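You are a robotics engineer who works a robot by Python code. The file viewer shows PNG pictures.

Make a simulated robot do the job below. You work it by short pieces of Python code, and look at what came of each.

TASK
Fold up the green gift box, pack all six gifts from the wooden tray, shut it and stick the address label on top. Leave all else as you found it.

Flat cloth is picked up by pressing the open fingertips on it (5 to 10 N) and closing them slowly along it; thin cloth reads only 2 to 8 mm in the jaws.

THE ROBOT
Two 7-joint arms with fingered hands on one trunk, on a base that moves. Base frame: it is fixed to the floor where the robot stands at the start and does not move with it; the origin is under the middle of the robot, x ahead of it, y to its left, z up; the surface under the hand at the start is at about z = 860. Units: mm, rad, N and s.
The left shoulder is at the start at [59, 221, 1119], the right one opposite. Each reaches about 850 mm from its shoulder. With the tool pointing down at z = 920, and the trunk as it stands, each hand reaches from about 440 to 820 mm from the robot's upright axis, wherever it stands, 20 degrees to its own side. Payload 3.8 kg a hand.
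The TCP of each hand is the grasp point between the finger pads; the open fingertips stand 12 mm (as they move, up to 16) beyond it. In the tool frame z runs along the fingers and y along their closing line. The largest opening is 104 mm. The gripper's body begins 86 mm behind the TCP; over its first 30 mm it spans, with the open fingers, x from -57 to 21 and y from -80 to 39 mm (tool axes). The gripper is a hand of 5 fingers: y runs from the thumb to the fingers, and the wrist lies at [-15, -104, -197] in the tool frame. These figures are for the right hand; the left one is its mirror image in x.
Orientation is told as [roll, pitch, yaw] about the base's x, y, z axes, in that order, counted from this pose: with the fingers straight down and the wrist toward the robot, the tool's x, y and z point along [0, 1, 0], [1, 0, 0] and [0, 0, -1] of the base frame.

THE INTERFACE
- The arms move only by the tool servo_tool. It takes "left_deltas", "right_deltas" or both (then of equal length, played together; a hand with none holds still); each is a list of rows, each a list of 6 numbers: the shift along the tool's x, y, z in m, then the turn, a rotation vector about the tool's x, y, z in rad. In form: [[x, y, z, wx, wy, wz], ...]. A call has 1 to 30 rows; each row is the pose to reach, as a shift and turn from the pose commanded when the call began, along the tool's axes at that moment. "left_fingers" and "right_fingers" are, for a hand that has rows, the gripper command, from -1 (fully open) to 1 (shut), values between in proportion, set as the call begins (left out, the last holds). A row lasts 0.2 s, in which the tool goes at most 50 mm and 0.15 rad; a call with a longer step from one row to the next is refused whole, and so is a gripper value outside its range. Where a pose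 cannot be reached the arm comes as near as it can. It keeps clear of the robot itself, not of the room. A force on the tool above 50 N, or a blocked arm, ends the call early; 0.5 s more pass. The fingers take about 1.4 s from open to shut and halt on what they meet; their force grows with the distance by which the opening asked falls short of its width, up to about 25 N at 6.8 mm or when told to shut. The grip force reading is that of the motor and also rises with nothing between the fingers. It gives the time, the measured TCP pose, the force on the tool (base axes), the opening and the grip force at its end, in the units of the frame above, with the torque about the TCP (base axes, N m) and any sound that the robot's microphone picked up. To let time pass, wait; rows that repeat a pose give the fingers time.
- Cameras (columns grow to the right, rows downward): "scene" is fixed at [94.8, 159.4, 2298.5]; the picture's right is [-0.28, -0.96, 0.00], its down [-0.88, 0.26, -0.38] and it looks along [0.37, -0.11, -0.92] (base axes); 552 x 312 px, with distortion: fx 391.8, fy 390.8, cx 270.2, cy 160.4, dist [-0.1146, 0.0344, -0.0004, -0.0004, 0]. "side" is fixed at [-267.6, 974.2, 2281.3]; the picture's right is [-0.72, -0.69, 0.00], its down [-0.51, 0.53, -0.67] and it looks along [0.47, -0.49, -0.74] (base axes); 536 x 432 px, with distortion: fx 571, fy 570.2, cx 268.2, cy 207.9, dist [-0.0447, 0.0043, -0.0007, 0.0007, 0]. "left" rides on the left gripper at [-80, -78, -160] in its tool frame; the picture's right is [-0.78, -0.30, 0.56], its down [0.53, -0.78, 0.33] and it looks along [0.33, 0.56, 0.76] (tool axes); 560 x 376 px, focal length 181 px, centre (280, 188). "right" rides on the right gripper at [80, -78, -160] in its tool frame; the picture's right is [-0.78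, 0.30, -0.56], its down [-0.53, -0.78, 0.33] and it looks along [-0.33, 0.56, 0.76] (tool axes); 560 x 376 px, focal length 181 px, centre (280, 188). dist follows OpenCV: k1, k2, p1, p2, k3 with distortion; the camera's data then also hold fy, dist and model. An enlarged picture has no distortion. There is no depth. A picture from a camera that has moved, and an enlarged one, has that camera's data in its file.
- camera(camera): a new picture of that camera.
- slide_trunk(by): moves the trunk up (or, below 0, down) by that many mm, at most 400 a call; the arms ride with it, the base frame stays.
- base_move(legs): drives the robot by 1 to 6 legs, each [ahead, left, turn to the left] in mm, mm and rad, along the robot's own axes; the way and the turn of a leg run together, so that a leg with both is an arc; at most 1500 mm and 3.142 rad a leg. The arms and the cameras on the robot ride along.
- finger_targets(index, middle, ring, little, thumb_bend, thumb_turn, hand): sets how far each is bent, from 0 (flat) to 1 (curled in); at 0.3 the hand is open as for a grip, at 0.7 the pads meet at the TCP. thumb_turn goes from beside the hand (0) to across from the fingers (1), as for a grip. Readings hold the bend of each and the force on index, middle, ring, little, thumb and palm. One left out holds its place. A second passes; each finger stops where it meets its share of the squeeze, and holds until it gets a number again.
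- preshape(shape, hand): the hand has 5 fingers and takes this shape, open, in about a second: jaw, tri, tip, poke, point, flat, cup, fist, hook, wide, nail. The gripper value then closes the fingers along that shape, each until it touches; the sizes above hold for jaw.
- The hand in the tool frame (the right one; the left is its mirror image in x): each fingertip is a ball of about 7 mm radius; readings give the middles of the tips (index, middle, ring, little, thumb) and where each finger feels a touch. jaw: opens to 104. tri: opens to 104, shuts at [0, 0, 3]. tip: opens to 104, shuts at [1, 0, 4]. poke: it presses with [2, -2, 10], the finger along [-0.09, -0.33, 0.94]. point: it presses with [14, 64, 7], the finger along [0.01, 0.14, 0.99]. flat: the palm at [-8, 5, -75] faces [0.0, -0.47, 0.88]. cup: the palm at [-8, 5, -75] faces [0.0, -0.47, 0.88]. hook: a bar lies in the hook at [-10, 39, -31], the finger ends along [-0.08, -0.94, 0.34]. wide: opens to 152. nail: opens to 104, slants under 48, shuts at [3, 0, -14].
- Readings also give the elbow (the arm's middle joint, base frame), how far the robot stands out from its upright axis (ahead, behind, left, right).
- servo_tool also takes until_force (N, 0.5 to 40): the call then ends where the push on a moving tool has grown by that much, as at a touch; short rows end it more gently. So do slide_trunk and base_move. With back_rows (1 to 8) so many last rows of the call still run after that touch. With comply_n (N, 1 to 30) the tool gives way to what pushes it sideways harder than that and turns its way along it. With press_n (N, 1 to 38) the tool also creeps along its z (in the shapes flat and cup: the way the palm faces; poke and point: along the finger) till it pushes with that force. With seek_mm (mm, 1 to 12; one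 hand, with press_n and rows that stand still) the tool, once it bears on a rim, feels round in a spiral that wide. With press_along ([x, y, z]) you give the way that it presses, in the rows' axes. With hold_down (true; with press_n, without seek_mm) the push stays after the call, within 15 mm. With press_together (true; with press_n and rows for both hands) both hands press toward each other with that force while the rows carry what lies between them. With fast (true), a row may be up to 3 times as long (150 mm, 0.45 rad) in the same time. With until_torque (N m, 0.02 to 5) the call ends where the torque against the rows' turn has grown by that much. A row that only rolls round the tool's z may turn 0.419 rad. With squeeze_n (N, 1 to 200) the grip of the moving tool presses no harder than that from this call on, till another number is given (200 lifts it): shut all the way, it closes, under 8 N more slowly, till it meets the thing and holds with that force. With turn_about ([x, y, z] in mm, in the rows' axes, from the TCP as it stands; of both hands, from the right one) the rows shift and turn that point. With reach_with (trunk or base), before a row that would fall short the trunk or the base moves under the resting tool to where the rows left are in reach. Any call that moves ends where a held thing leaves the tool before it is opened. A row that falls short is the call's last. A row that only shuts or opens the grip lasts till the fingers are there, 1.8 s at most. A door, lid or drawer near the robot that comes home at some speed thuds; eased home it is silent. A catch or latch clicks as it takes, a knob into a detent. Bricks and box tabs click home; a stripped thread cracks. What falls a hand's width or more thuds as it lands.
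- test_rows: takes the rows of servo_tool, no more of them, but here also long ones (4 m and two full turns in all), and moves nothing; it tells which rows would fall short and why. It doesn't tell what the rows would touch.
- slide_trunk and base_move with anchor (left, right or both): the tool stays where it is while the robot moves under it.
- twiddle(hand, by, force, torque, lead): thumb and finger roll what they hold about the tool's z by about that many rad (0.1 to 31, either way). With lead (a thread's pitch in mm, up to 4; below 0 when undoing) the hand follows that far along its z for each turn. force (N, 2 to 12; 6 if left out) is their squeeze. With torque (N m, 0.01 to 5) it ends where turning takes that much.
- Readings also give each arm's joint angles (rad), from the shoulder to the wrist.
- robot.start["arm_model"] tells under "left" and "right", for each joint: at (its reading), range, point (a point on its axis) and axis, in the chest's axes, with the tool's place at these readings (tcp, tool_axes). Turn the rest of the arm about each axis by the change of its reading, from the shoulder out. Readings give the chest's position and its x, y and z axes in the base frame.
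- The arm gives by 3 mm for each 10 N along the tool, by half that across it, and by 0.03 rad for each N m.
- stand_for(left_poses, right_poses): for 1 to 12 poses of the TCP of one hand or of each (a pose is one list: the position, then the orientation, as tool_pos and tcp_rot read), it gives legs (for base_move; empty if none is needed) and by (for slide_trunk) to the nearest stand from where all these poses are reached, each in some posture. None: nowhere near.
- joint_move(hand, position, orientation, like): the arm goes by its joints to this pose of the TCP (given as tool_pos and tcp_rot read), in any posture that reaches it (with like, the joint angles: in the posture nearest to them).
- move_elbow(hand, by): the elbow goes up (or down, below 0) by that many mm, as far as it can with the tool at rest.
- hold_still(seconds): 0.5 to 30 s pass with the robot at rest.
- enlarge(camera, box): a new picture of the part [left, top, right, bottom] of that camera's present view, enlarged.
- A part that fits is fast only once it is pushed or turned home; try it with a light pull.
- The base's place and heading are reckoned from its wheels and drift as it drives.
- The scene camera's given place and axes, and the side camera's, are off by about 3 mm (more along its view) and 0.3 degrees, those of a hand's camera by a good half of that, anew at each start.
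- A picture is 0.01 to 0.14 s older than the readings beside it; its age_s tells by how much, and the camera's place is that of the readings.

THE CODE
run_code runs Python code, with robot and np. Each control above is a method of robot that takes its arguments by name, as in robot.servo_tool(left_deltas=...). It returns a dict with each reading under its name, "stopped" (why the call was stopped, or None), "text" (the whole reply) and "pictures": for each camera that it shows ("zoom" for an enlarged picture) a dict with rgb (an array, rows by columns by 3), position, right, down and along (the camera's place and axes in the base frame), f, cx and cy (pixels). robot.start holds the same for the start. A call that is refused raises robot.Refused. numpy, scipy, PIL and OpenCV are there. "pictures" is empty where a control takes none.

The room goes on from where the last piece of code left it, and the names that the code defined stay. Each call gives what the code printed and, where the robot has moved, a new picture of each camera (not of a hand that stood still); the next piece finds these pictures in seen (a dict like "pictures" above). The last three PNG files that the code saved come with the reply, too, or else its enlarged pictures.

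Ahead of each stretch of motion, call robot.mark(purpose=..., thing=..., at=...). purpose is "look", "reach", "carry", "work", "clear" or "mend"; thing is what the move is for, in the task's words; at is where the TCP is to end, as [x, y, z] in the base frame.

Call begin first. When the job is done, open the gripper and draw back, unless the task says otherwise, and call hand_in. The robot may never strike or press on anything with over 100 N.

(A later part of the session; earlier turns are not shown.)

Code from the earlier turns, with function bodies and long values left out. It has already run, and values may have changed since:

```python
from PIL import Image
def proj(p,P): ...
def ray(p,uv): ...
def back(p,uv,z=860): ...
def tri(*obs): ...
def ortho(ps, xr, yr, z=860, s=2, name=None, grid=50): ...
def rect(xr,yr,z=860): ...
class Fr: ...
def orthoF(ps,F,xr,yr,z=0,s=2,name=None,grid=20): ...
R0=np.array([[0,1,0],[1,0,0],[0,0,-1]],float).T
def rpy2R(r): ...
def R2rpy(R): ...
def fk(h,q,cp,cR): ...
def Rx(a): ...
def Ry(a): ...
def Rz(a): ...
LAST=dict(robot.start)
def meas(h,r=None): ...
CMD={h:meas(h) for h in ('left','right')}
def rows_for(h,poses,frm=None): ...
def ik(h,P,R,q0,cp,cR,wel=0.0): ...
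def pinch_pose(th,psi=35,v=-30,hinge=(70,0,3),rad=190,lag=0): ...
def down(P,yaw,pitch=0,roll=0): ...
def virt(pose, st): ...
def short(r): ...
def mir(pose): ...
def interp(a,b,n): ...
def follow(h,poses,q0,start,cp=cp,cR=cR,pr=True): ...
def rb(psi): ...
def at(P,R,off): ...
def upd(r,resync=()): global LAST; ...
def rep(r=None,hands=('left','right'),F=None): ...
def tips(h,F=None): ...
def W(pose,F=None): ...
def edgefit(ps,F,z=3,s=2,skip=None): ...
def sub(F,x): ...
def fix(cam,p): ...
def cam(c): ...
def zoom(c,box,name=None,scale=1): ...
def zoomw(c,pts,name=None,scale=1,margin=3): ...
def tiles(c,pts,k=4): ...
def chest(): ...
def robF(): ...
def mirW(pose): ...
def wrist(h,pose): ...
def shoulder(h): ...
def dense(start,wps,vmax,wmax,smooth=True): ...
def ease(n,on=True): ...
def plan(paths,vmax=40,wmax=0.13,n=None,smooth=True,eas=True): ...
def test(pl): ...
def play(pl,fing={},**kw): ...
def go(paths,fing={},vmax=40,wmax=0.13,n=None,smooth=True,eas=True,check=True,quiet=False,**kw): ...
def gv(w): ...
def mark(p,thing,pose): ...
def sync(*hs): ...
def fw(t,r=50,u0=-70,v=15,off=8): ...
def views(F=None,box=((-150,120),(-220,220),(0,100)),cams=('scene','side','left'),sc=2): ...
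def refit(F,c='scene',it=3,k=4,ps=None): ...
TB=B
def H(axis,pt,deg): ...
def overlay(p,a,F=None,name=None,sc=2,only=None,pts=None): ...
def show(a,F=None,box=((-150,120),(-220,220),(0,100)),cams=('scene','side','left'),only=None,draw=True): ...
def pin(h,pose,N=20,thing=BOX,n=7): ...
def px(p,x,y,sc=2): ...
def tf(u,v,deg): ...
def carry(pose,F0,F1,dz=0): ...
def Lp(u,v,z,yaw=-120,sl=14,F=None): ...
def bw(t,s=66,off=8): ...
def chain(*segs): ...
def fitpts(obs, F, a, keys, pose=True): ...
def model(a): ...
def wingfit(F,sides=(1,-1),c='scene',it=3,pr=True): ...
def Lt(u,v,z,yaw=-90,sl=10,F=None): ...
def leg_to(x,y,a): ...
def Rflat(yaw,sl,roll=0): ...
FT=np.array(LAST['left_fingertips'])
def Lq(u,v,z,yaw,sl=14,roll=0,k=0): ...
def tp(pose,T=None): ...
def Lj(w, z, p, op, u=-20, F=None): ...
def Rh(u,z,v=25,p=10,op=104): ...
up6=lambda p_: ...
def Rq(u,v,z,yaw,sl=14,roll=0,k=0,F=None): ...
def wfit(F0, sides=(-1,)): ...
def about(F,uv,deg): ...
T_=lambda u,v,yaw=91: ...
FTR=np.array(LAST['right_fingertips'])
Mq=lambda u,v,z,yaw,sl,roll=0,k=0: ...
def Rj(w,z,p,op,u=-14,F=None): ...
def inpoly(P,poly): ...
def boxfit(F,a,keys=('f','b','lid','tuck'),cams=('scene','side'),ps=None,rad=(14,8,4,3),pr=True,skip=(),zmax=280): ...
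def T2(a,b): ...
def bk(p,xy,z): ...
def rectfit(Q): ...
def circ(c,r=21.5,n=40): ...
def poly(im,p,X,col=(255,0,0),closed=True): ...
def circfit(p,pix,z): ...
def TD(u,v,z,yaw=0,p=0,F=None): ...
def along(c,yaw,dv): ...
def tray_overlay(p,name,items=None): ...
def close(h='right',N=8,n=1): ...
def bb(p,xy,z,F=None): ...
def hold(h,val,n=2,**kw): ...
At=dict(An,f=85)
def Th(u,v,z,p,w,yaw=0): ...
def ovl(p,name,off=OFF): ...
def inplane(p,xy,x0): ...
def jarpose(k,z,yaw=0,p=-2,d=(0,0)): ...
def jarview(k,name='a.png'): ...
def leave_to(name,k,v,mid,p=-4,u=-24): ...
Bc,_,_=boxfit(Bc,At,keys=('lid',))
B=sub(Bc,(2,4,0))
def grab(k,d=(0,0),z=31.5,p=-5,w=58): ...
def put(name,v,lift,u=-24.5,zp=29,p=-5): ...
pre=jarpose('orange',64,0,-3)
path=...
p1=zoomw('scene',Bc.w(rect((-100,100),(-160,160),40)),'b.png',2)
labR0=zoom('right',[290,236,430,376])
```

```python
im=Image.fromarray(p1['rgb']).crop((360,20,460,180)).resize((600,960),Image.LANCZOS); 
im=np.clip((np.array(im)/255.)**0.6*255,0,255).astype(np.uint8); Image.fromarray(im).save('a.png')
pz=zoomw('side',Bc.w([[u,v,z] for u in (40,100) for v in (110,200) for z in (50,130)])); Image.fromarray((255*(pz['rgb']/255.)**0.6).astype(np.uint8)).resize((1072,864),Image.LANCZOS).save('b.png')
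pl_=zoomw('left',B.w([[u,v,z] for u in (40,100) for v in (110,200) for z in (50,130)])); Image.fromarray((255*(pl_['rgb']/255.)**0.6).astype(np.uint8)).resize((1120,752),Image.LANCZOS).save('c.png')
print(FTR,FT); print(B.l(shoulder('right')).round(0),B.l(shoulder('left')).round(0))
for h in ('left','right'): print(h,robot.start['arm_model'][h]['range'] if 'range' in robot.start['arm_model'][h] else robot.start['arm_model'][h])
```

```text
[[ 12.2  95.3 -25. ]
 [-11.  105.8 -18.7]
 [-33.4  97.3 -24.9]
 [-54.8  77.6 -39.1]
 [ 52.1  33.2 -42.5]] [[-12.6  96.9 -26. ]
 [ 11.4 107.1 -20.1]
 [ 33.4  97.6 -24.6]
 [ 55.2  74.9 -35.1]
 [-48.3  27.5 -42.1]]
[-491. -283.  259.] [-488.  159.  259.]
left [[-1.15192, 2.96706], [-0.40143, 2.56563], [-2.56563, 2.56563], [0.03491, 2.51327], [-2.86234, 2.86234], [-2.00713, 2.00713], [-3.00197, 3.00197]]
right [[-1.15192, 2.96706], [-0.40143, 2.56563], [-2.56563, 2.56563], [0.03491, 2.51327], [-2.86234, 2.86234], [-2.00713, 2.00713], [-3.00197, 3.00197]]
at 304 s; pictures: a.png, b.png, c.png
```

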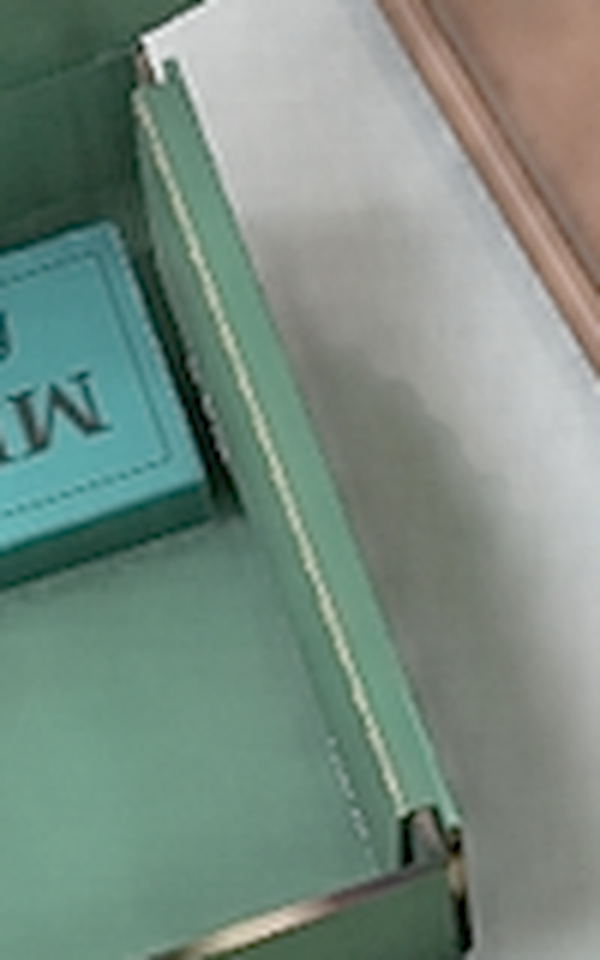

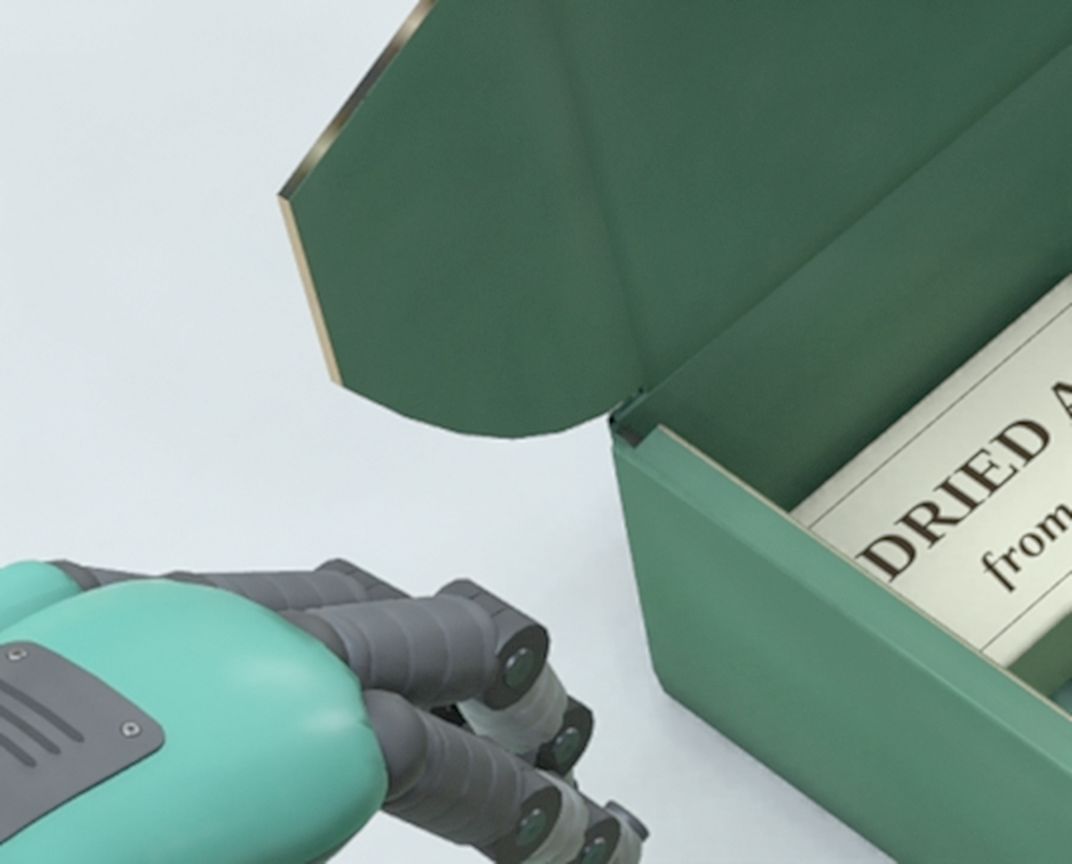

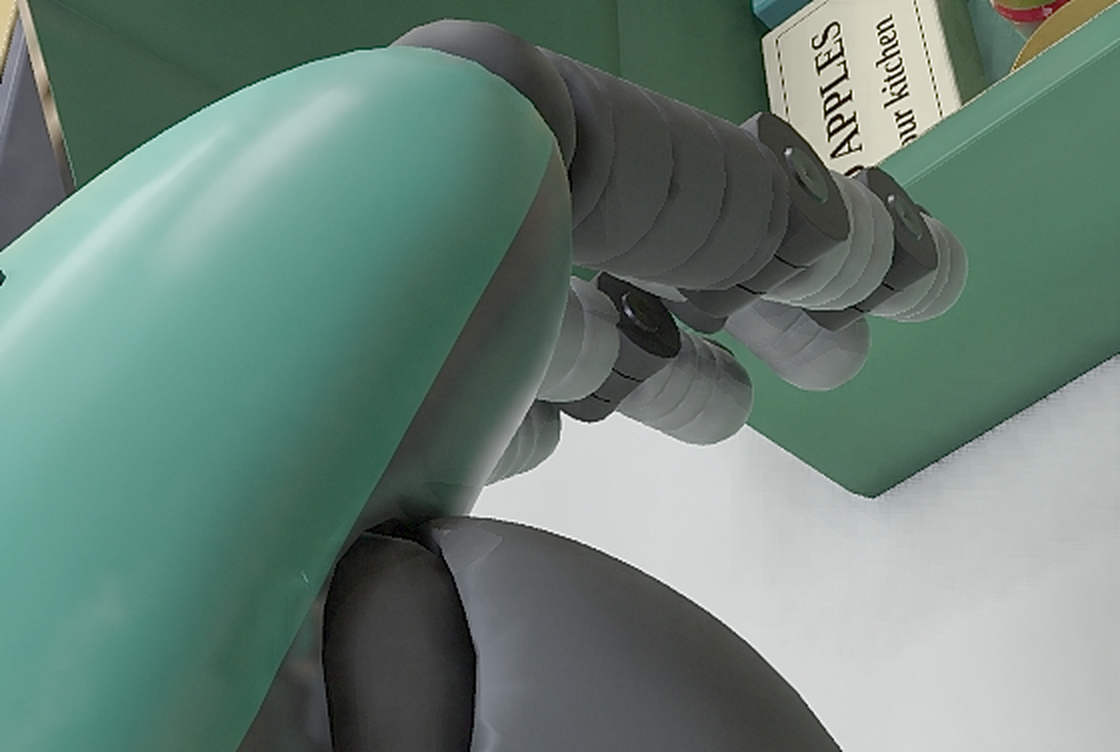

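```python
HU,HZ=74.6,73.5
cs=lambda a:np.cos(np.radians(a)); sn=lambda a:np.sin(np.radians(a))
fF=np.array([0,cs(28),sn(28)]); nF=np.array([0,-sn(28),cs(28)])
def lidp(s,th,d=0): return np.array([HU-s*cs(th)+d*(-sn(th)),HZ+s*sn(th)-d*cs(th)])   # d along the inner normal
def tuckp(th,al,l=64.5,off=0): return lidp(134.5,th)+l*np.array([-cs(th-al),sn(th-al)])+off*np.array([sn(th-al),cs(th-al)])
def FP(u,v,z,sl,f,yaw=0,F=None): return W(at((u,v,z),Rflat(yaw,sl),np.array([-11,0,0])+f*fF-59.5*nF),F or B)
vT=-45
def T8(th,al,sl,f,du=0,dz=0):
    q=tuckp(th,al); return FP(q[0]+du,vT,q[1]+dz,sl,f)
t_pre=T8(94,-2,38,44,du=8,dz=22)
t_pull=[T8(94,-2,38,44,du=7,dz=1),T8(88,1,33,45),T8(80,3,24,48),T8(73,6,15,52)]
t_press=[T8(74,15,7,52),T8(78,30,1,52),T8(85,60,-4,52),T8(90,85,-7,52),T8(92,100,-8,52)]
def Rpad(sg,sig,psi): return Ry(sig)@Rz(sg*psi)@Rx(sg*90)@Ry(-28)@R0      # sg=+1 right, -1 left
def flapp(sg,s,d,ph,th,off=0):
    q=lidp(s,th,d*sn(ph)-off*cs(ph)); return np.array([q[0],-sg*(130+d*cs(ph)+off*sn(ph)),q[1]])
def PE(sg,ph,th,sig,psi,dd=(0,0,0),F=None):  # edge contact
    return W(at(flapp(sg,103,61.7,ph,th)+np.array(dd)*[1,-sg,1],Rpad(sg,sig,psi),np.array([-11*sg,0,0])+60*fF-59*nF),F or B)
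def PT(sg,ph,th,sig,psi,dd=(0,0,0),F=None,s=96,d=37):
    return W(at(flapp(sg,s,d,ph,th,7.8)+np.array(dd)*[1,-sg,1],Rpad(sg,sig,psi),np.array([-11*sg,106.4,-19.4])),F or B)
for sg in (1,-1):
    for nm,p in [('E0',PE(sg,0,94,18,35)),('E62',PE(sg,62,93,18,28)),('T62',PT(sg,62,93,18,28)),('T90',PT(sg,90,93,20,22)),('T30',PT(sg,90,30,62,22))]:
        h='right' if sg>0 else 'left'
        print(h,nm,tp(p,FTR if sg>0 else FT).round(0).tolist(),B.l(wrist(h,p)).round(0))
sync('right')
up=[TD(-25,-67,60,0,-3,B),TD(-22,-64,110,0,0,B),TD(-25,-55,190,0,12,B)]
def padpath(sg): return [PE(sg,0,94,18,35,(12,8,0)),PE(sg,8,83,18,35),PE(sg,45,90,18,31),PT(sg,90,93,20,22),PT(sg,90,60,40,22),PT(sg,90,30,62,22)]
print(test(chain(({'right':up+[t_pre]},{}),({'right':t_pull+t_press},{}))))
print(test(chain(({'right':up+[t_pre]},{}),({'right':[FP(30,-170,290,10,52),PE(1,0,94,18,35,(12,25,30))]+padpath(1)},{}))))
print(test(chain(({'left':[PE(-1,0,94,18,35,(0,60,0))]+padpath(-1)},{}))))
```

```text
right E0 [[103.0, -191.0, 194.0], [105.0, -183.0, 169.0], [91.0, -191.0, 150.0], [67.0, -207.0, 135.0], [59.0, -216.0, 250.0]] [ -74. -386.  223.]
right E62 [[47.0, -160.0, 197.0], [49.0, -154.0, 171.0], [34.0, -160.0, 153.0], [9.0, -174.0, 139.0], [-0.0, -178.0, 254.0]] [-151. -332.  232.]
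right T62 [[47.0, -160.0, 196.0], [50.0, -154.0, 171.0], [35.0, -160.0, 152.0], [10.0, -174.0, 138.0], [1.0, -177.0, 254.0]] [-151. -332.  232.]
right T90 [[40.0, -142.0, 197.0], [42.0, -137.0, 171.0], [26.0, -142.0, 154.0], [-1.0, -154.0, 141.0], [-6.0, -153.0, 256.0]] [-173. -292.  245.]
right T30 [[-12.0, -142.0, 111.0], [-27.0, -137.0, 90.0], [-51.0, -142.0, 87.0], [-80.0, -154.0, 96.0], [-7.0, -153.0, 185.0]] [-138. -292.  289.]
left E0 [[105.0, 192.0, 194.0], [106.0, 185.0, 168.0], [91.0, 190.0, 150.0], [64.0, 203.0, 136.0], [52.0, 216.0, 248.0]] [-74. 386. 223.]
left E62 [[48.0, 161.0, 197.0], [51.0, 155.0, 171.0], [35.0, 160.0, 153.0], [6.0, 170.0, 139.0], [-7.0, 177.0, 252.0]] [-151.  332.  232.]
left T62 [[49.0, 161.0, 196.0], [51.0, 155.0, 170.0], [35.0, 159.0, 152.0], [7.0, 170.0, 139.0], [-6.0, 177.0, 252.0]] [-151.  332.  232.]
left T90 [[41.0, 143.0, 197.0], [43.0, 139.0, 171.0], [26.0, 142.0, 153.0], [-3.0, 150.0, 141.0], [-13.0, 152.0, 255.0]] [-173.  292.  245.]
left T30 [[-11.0, 143.0, 109.0], [-27.0, 139.0, 89.0], [-51.0, 142.0, 87.0], [-82.0, 150.0, 98.0], [-13.0, 152.0, 189.0]] [-138.  292.  289.]
True
True
True
at 304 s; pictures: scene, side
```

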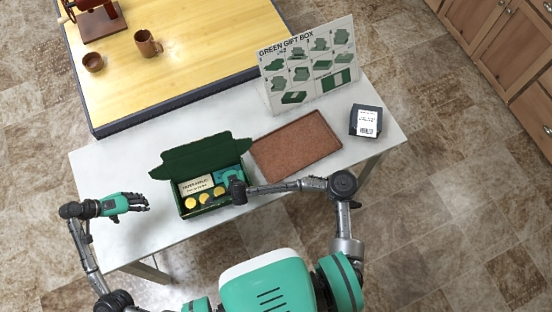

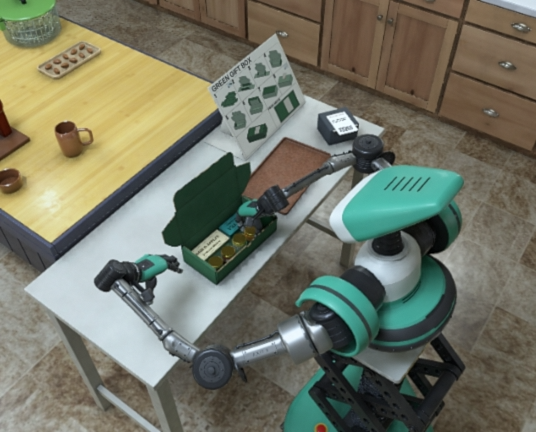

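```python
mark('clear','orange-coloured jar',TD(-24,-67,80,0,-3,B))
r=go({'right':[TD(-25.5,-67.2,29.3,0,-3,B)]},{'right':gv(46)},n=3,eas=False,vmax=6); sync('right','left')
t_pre0=T8(94,-2,36,44,du=4,dz=58)
lstart=PE(-1,0,94,18,35,(14,26,0))
mark('reach','lid of the green gift box',t_pre0)
upd(robot.preshape(shape='flat',hand='left')); print(LAST['left_fingertips'],LAST['left_bend'])
up=[TD(-25,-67,60,0,-3,B),TD(-23,-64,120,0,-3,B),TD(-16,-50,240,0,-6,B),TD(0,-38,295,0,-8,B)]
r=go({'right':up+[t_pre0],'left':[lstart]},vmax=36)
upd(robot.preshape(shape='flat',hand='right')); print(LAST['right_fingertips'],LAST['right_bend'])
print(tips('right').round(0).tolist(),tips('left').round(0).tolist())
Bc,At2,_=boxfit(Bc,At,keys=('lid','tuck')); B=sub(Bc,(2,4,0))
ps=show(At2,B,box=((-110,110),(-200,200),(0,290)),cams=('side','right','left'),draw=True)
```

```text
t=305.4 stopped=None | right joints allow a turn about the tool's z of: [2.269, -2.967]
  right box [-24.3 -66.7  29.3] err [1.2 0.5 0. ] 0.4 F [-2.2  0.3  1.9] w 43.3 ff [0.0, 3.5, 0.1, 0.0, 0.1, 0.0] q [ 1.69  0.49 -1.6   1.84  0.93 -1.41  1.41]
[[-11.7, 95.4, -22.6], [11.0, 103.2, -15.5], [31.7, 94.6, -20.0], [53.5, 74.1, -33.8], [-48.3, 51.6, -45.2]] [0.0, 0.03, 0.02, 0.02, 0.33, 0.05]
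t=310.4 stopped=None | left joints allow a turn about the tool's z of: [1.92, -1.396] | right joints allow a turn about the tool's z of: [0.873, -1.571]
  right box [ 24.  -35.4 305.8] err [-0.1 -1.4 -1.7] 0.2 F [ 0.3 -0.9 -0.5] w 46.2 ff [0.1, 0.0, 0.0, 0.1, 0.0, 0.0] q [ 2.08  0.13 -1.28  1.12  1.3  -1.74  0.94]
  left box [ 21.1 204.4 211.6] err [ 0.9  0.6 -0.8] 0.3 F [ 0.3  0.7 -0.6] w 96.1 ff [0.0, 0.1, 0.1, 0.1, 0.0, 0.1] q [ 0.78  1.12 -0.4   1.48  2.43 -1.03  0.62]
[[10.7, 92.1, -18.8], [-10.3, 99.9, -12.5], [-31.6, 91.7, -17.1], [-53.4, 71.2, -31.9], [43.8, 55.0, -46.9]] [0.04, 0.05, 0.06, 0.09, 0.33, 0.1]
[[118.0, -25.0, 313.0], [125.0, -46.0, 306.0], [117.0, -67.0, 311.0], [99.0, -89.0, 329.0], [85.0, 9.0, 346.0]] [[115.0, 219.0, 193.0], [118.0, 212.0, 168.0], [104.0, 217.0, 150.0], [78.0, 232.0, 135.0], [89.0, 245.0, 231.0]]
boxfit [  27.8 -110.1    0. ] -3.18 {'lid': -0.4, 'tuck': -2.5} 290 0.57
at 311 s; pictures: scene, right, left, side, a.png, b.png, c.png
```

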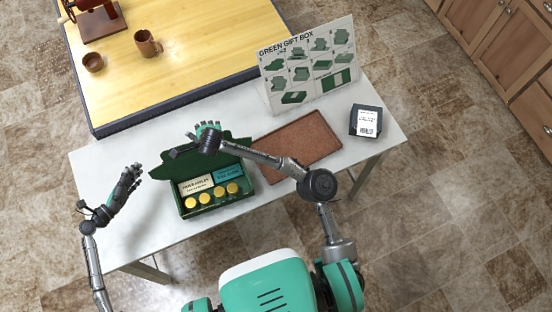

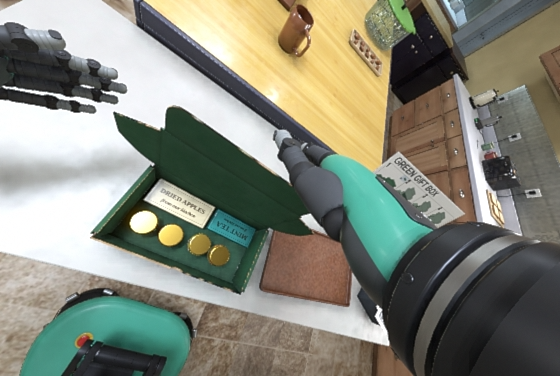

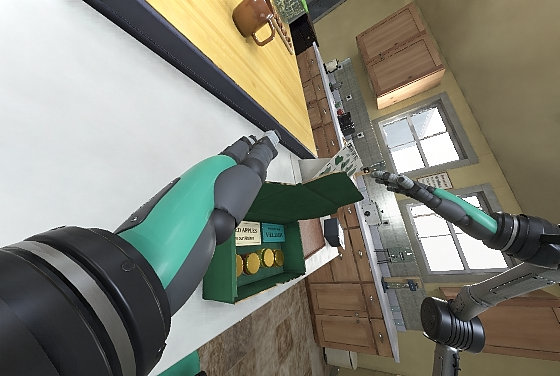

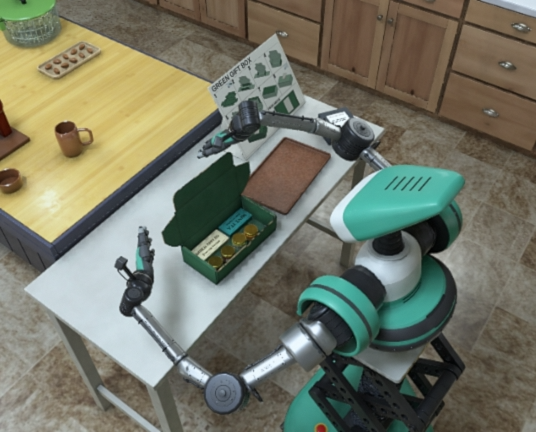

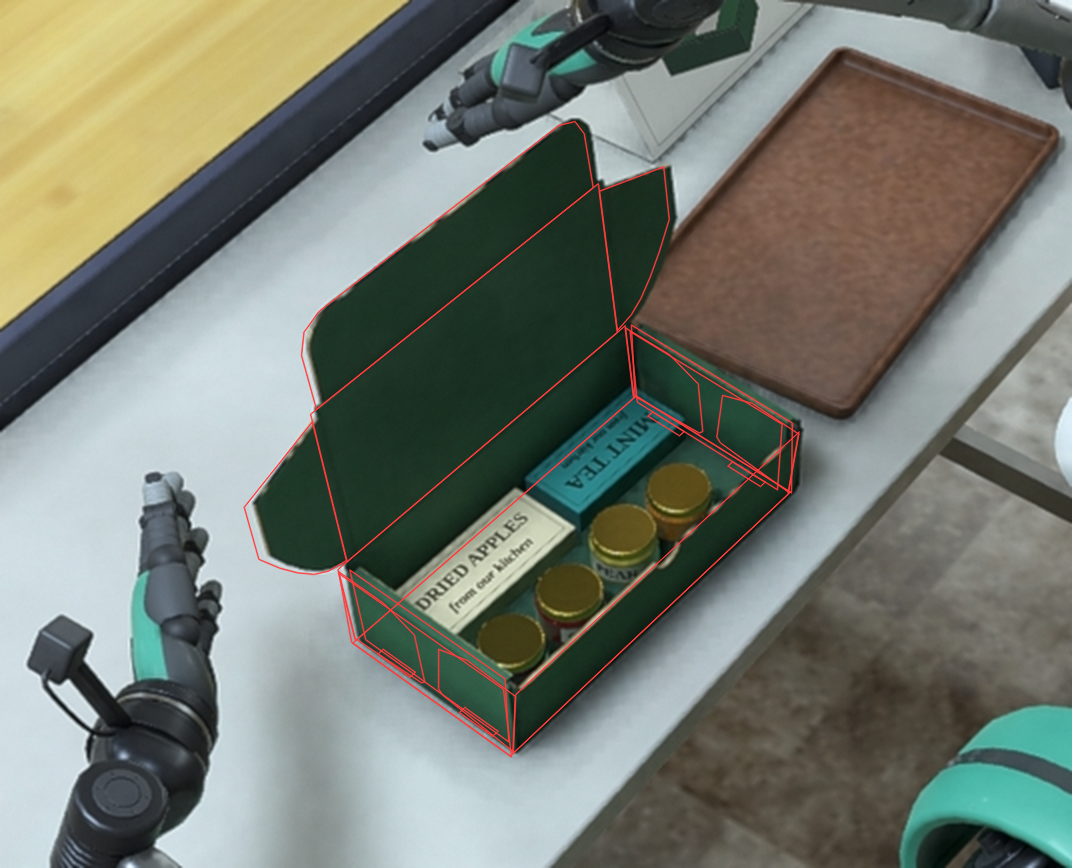

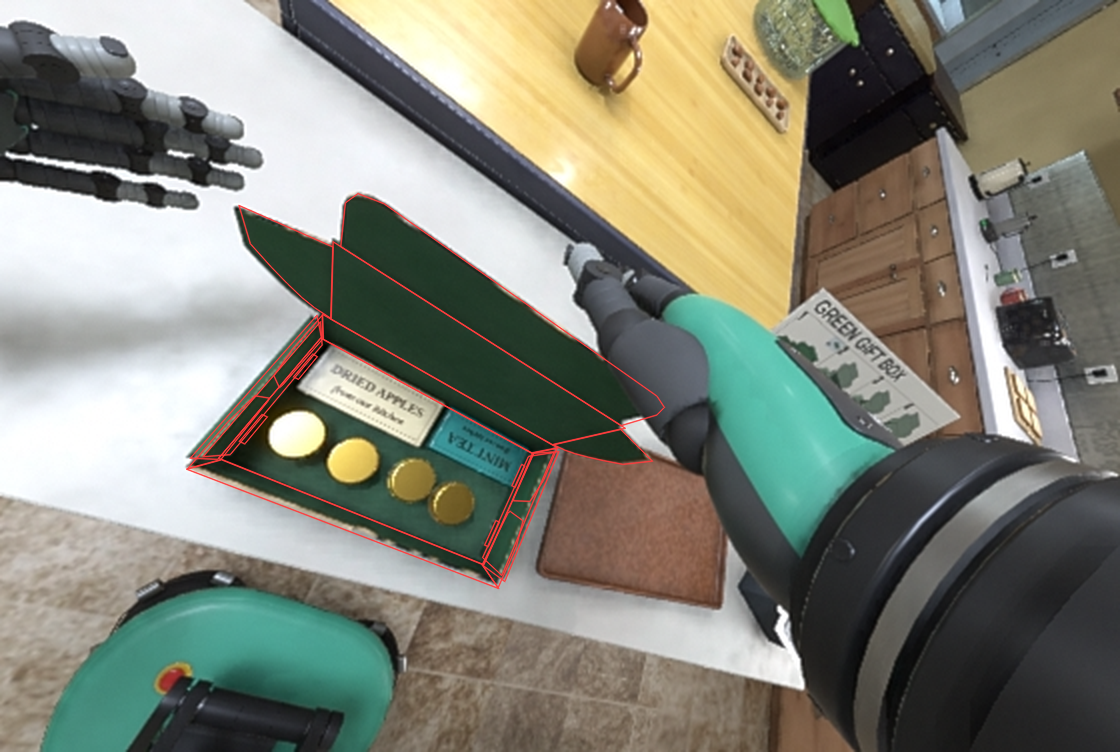

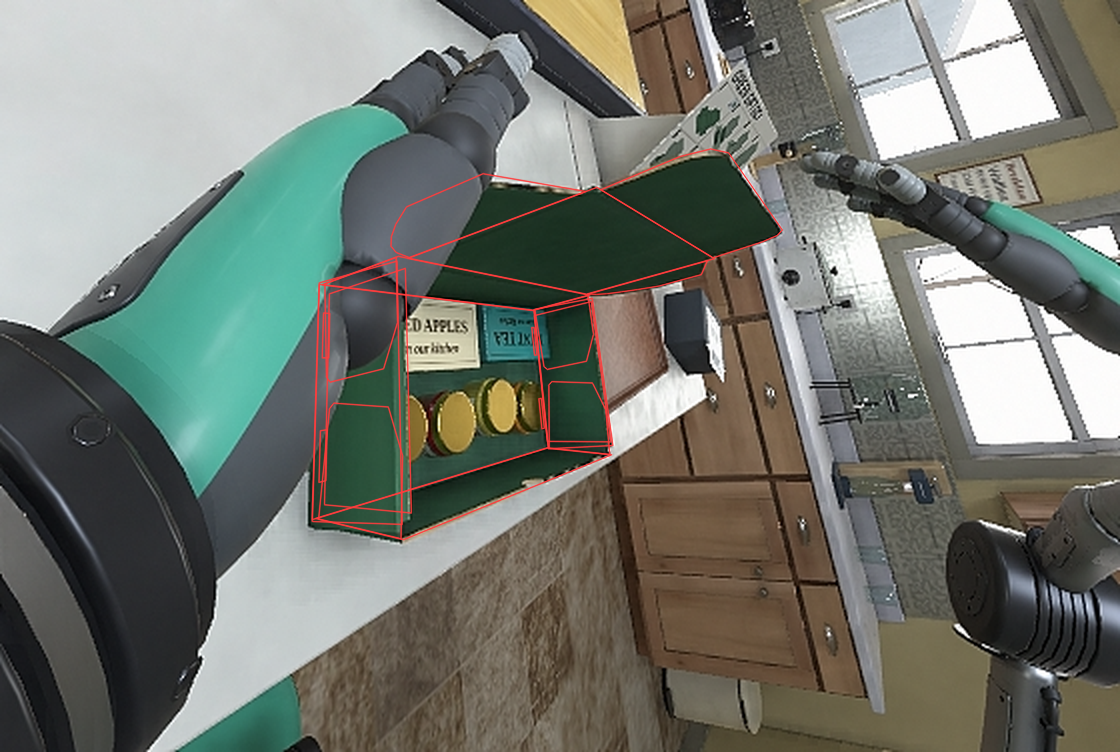

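```python
B=sub(Bc,(1,4,0))
t_pull=[T8(94,-2,38,44,du=8,dz=12),T8(94,-2,38,44,du=2,dz=1),T8(88,1,33,45),T8(80,3,24,48),T8(73,6,15,52),T8(74,15,7,52),T8(77,28,1,52)]
mark('work','tuck flap of the lid',t_pull[-1])
r=go({'right':t_pull},vmax=14,wmax=0.07,until_force=11)
print(tips('right').round(0).tolist())
A3=dict(At2); A3.update(lid=86.3+0-77+7.4,tuck=28)
A3['lid']=93.7-77
Bc3,A3,_=boxfit(Bc,A3,keys=('lid','tuck'),rad=(25,14,8,4,3))
ps=show(A3,Bc3,box=((-110,110),(-200,200),(0,290)),cams=('side','right','left'),draw=True)
```

```text
t=318.4 stopped=None | right joints allow a turn about the tool's z of: [1.396, -4.363]
  right box [-49.5 -34.7 196. ] err [ 1.5 -0.7  1.4] 1.1 F [ 0.  -1.   6.6] w 0.0 ff [4.2, 0.0, 2.3, 0.6, 0.0, 0.0] q [ 1.98  0.42 -1.57  2.14  0.68 -1.68  1.65]
[[24.0, -23.0, 265.0], [34.0, -46.0, 263.0], [27.0, -69.0, 266.0], [-1.0, -90.0, 262.0], [-21.0, 4.0, 265.0]]
boxfit [  27.4 -109.9    0. ] -3.3 {'lid': 24.6, 'tuck': -1.6} 196 0.37
at 318 s; pictures: scene, right, side, a.png, b.png, c.png
```

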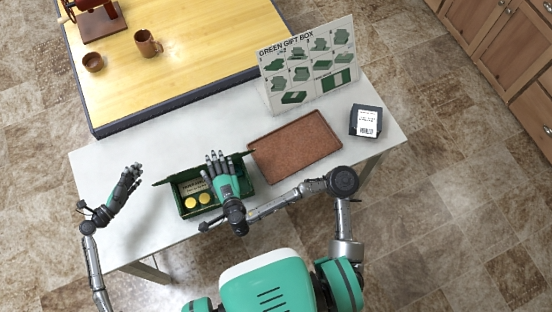

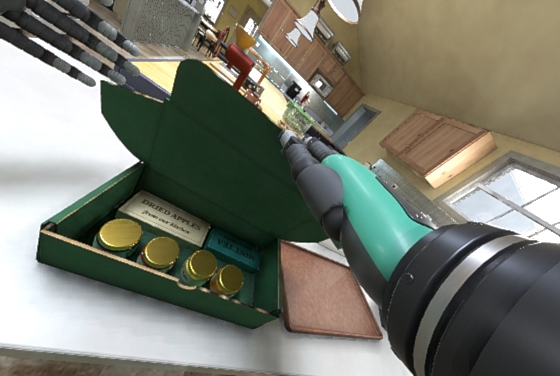

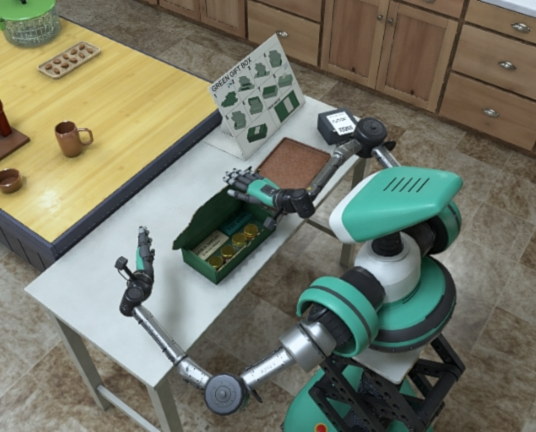

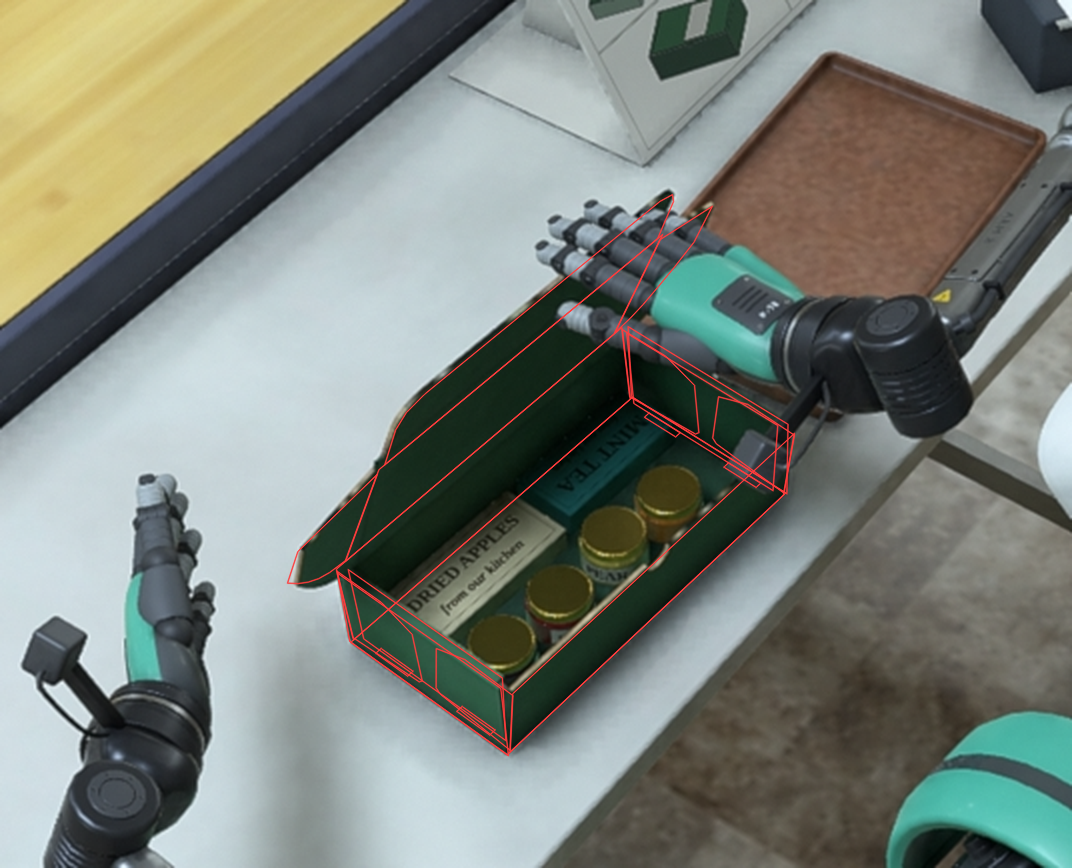

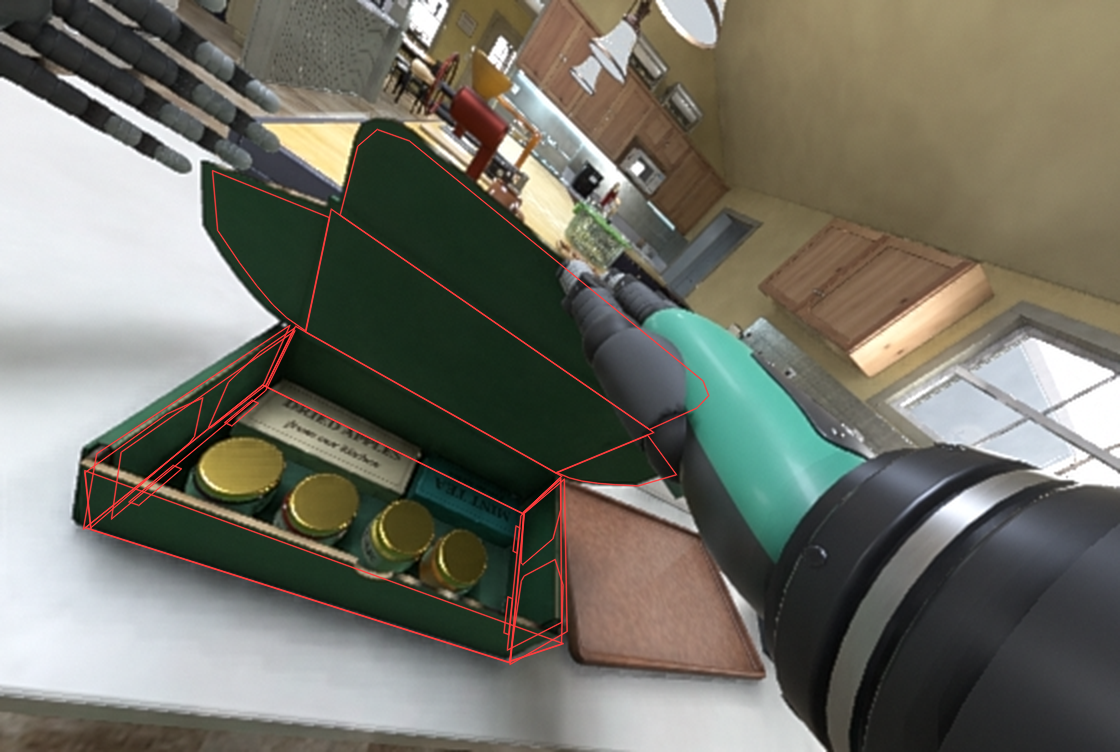

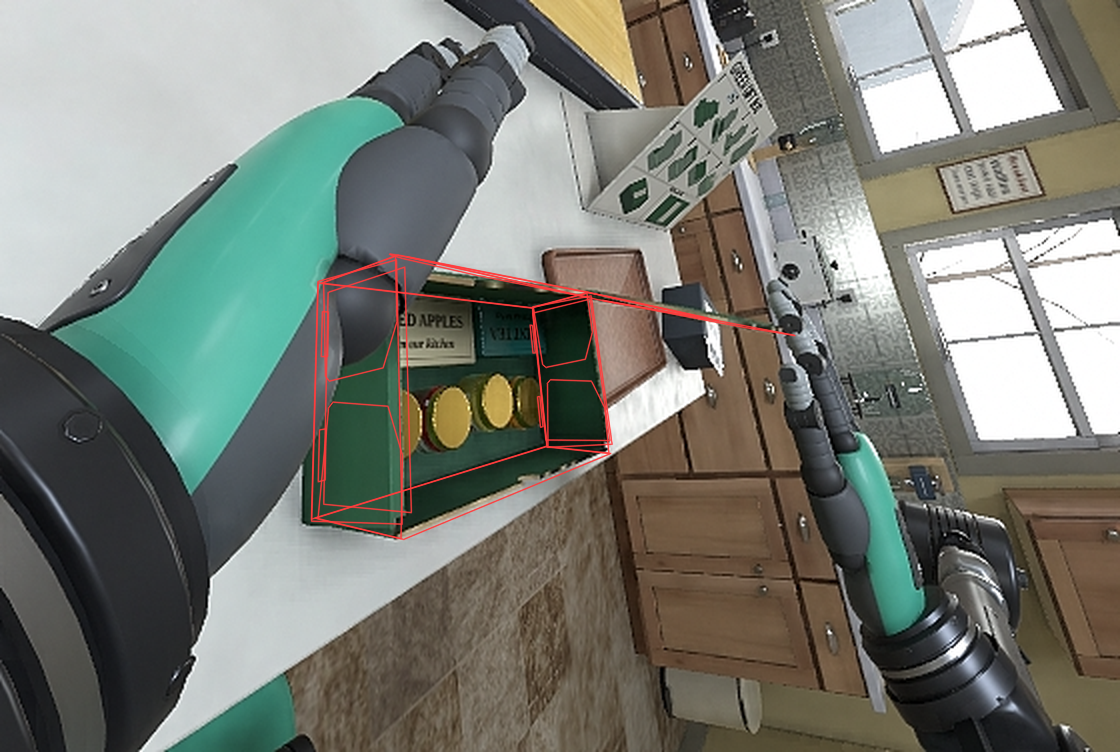

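```python
r=upd(robot.hold_still(seconds=0.5))
print(B.R.T@np.array(r['right_mean force']) if 'right_mean force' in r else None, B.R.T@np.array(r['right_ft_force']), B.R.T@np.array(r['right_ft_torque']), r['right_touch'], r['right_finger forces'], r['right_fingertips'])
print(B.R.T@np.array(r.get('left_mean force',[0,0,0])))
P,R=meas('right')
for t in r['right_touch']:
    if t is not None: print(B.l(P+R@np.array(t)).round(1), round(np.dot(t,fF),1), round(np.dot(t,nF),1))
pl_=zoomw('left',B.w([[u,v,z] for u in (-60,100) for v in (-100,130) for z in (70,290)]),'a.png',2)
```

```text
[-0.31421936 -0.40566759  5.81      ] [ 0.11757045 -1.01300404  5.8       ] [-0.03352159 -0.40862734 -0.1       ] [[12.9, 82.3, -33.4], None, [-32.1, 82.4, -32.9], [-54.9, 79.3, -33.0], None] [4.1, 0.0, 2.8, 1.1, 0.0, 0.0] [[11.9, 96.5, -25.5], [-10.9, 105.7, -20.2], [-31.9, 99.0, -24.8], [-55.2, 75.4, -35.7], [38.9, 57.1, -47.3]]
[ 0.05325833 -0.08463776  0.05      ]
[  7.3 -22.3 263.7] 57.0 -68.1
[  7.2 -67.3 263.2] 57.3 -67.7
[  4.2 -90.  261.8] 54.5 -66.4
at 319 s; pictures: scene, right, side, a.png
```

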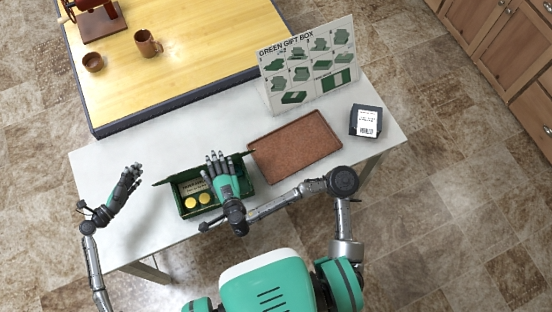

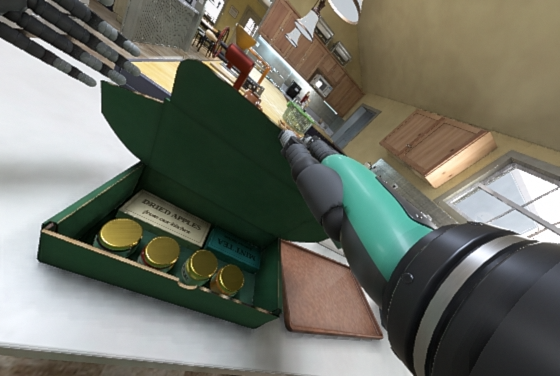

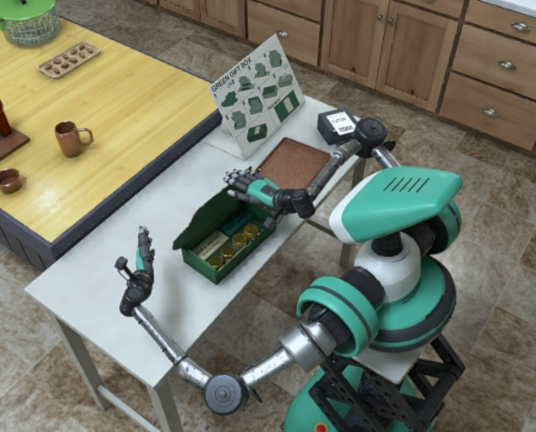

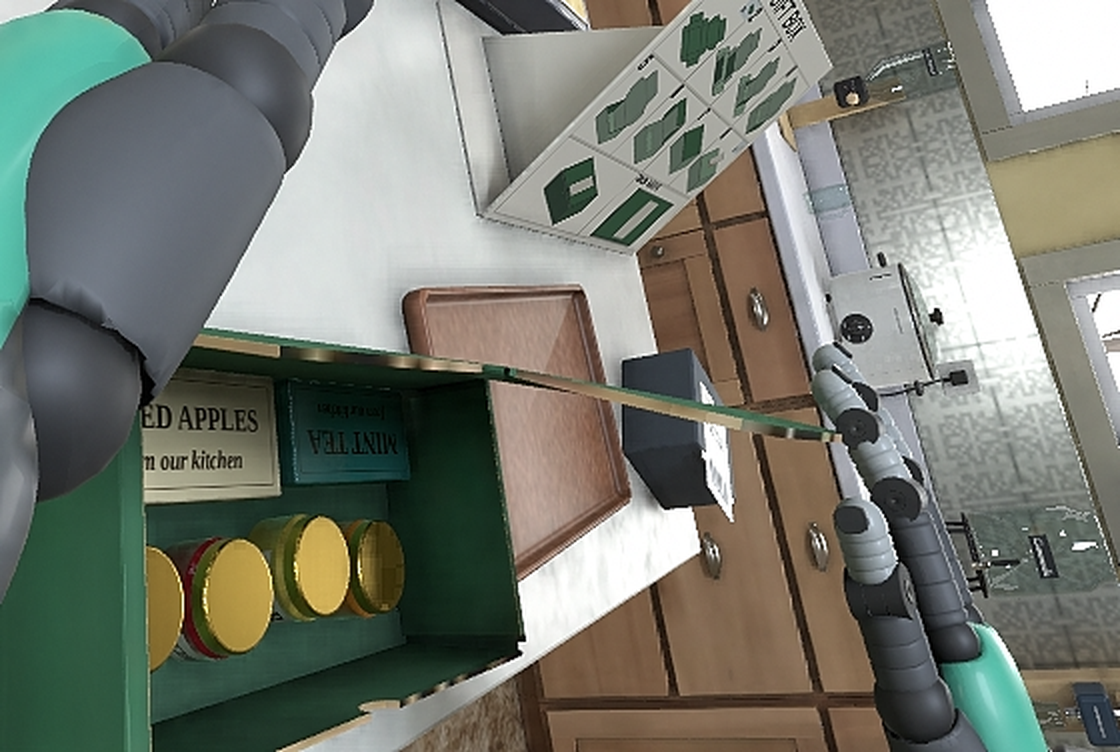

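```python
sync('right','left')
P0,R0_=CMD['right']; c0=tuckp(69.2,-1.6); cont=np.array([-11,0,0])+57*fF-68*nF
def Rarc(th,sl):
    q=tuckp(th,-2)-c0; C=B.l(P0+R0_@cont)+[q[0],0,q[1]]
    return W(at(C,Rflat(0,sl),cont),B)
def PF(sg,ph,th,sig,psi,s=78,d=51,off=7.8,dd=(0,0,0),F=None):
    return W(at(flapp(sg,s,d,ph,th,off)+np.array(dd)*[1,-sg,1],Rpad(sg,sig,psi),np.array([-11*sg,106.4,-19.4])),F or B)
rp=[Rarc(75,2),Rarc(82,3),Rarc(88,4)]
lp=[PF(-1,0,92,18,44,off=24,dd=(0,22,0)),PF(-1,0,90,18,48,off=22)]
mark('work','lid of the green gift box',rp[-1])
r=go({'right':rp,'left':lp},vmax=14,until_force=9)
if not r['stopped']:
    r=upd(robot.servo_tool(right_deltas=[[0,0,0,0,0,0]]*7,press_n=21,hold_down=True)); sync('right'); rep(r,('right',))
A3.update(lid=5.7,tuck=-2)
Bc3,A3,_=boxfit(Bc,A3,keys=('lid','tuck','flL','flR'),rad=(14,8,4,3))
print(tips('left').round(0).tolist())
ps=show(A3,sub(Bc3,(1,4,0)),box=((-110,110),(-200,200),(0,290)),cams=('side','right','left'),draw=True)
```

```text
t=322.1 stopped=None | left joints allow a turn about the tool's z of: [1.571, -1.222] | right joints allow a turn about the tool's z of: [1.92, -3.84]
  right box [  7.7 -36.1 210.1] err [-2.1 -1.  -1.9] 0.7 F [ 0.6 -0.3  1.9] w 96.0 ff [0.3, 0.0, 0.0, 2.1, 0.0, 0.0] q [ 1.97  0.41 -1.53  1.9   0.75 -1.53  1.48]
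  left box [ -0.  198.8 196.3] err [ 1.4 -0.4  1.4] 0.3 F [-0.3  0.1 -0.9] w 96.1 ff [0.1, 0.0, 0.0, 0.1, 0.1, 0.0] q [ 0.83  1.   -0.41  1.32  2.47 -1.3   0.52]
t=324.0 stopped=None | right joints allow a turn about the tool's z of: [1.92, -3.84]
  right box [  6.9 -34.4 202. ] err [0. 0. 0.] 0.0 F [-0.7 -0.9 20.6] w 0.0 ff [8.4, 4.9, 6.7, 3.1, 0.0, 0.0] q [ 1.95  0.42 -1.55  1.94  0.68 -1.53  1.51]
boxfit [  27.3 -110.     0. ] -3.43 {'lid': 8.1, 'tuck': -3.7, 'flL': 7.0, 'flR': 2.8} 257 0.6
[[95.0, 190.0, 176.0], [96.0, 182.0, 152.0], [83.0, 189.0, 133.0], [61.0, 208.0, 117.0], [75.0, 225.0, 213.0]]
at 324 s; pictures: scene, right, left, side, a.png, b.png, c.png
```

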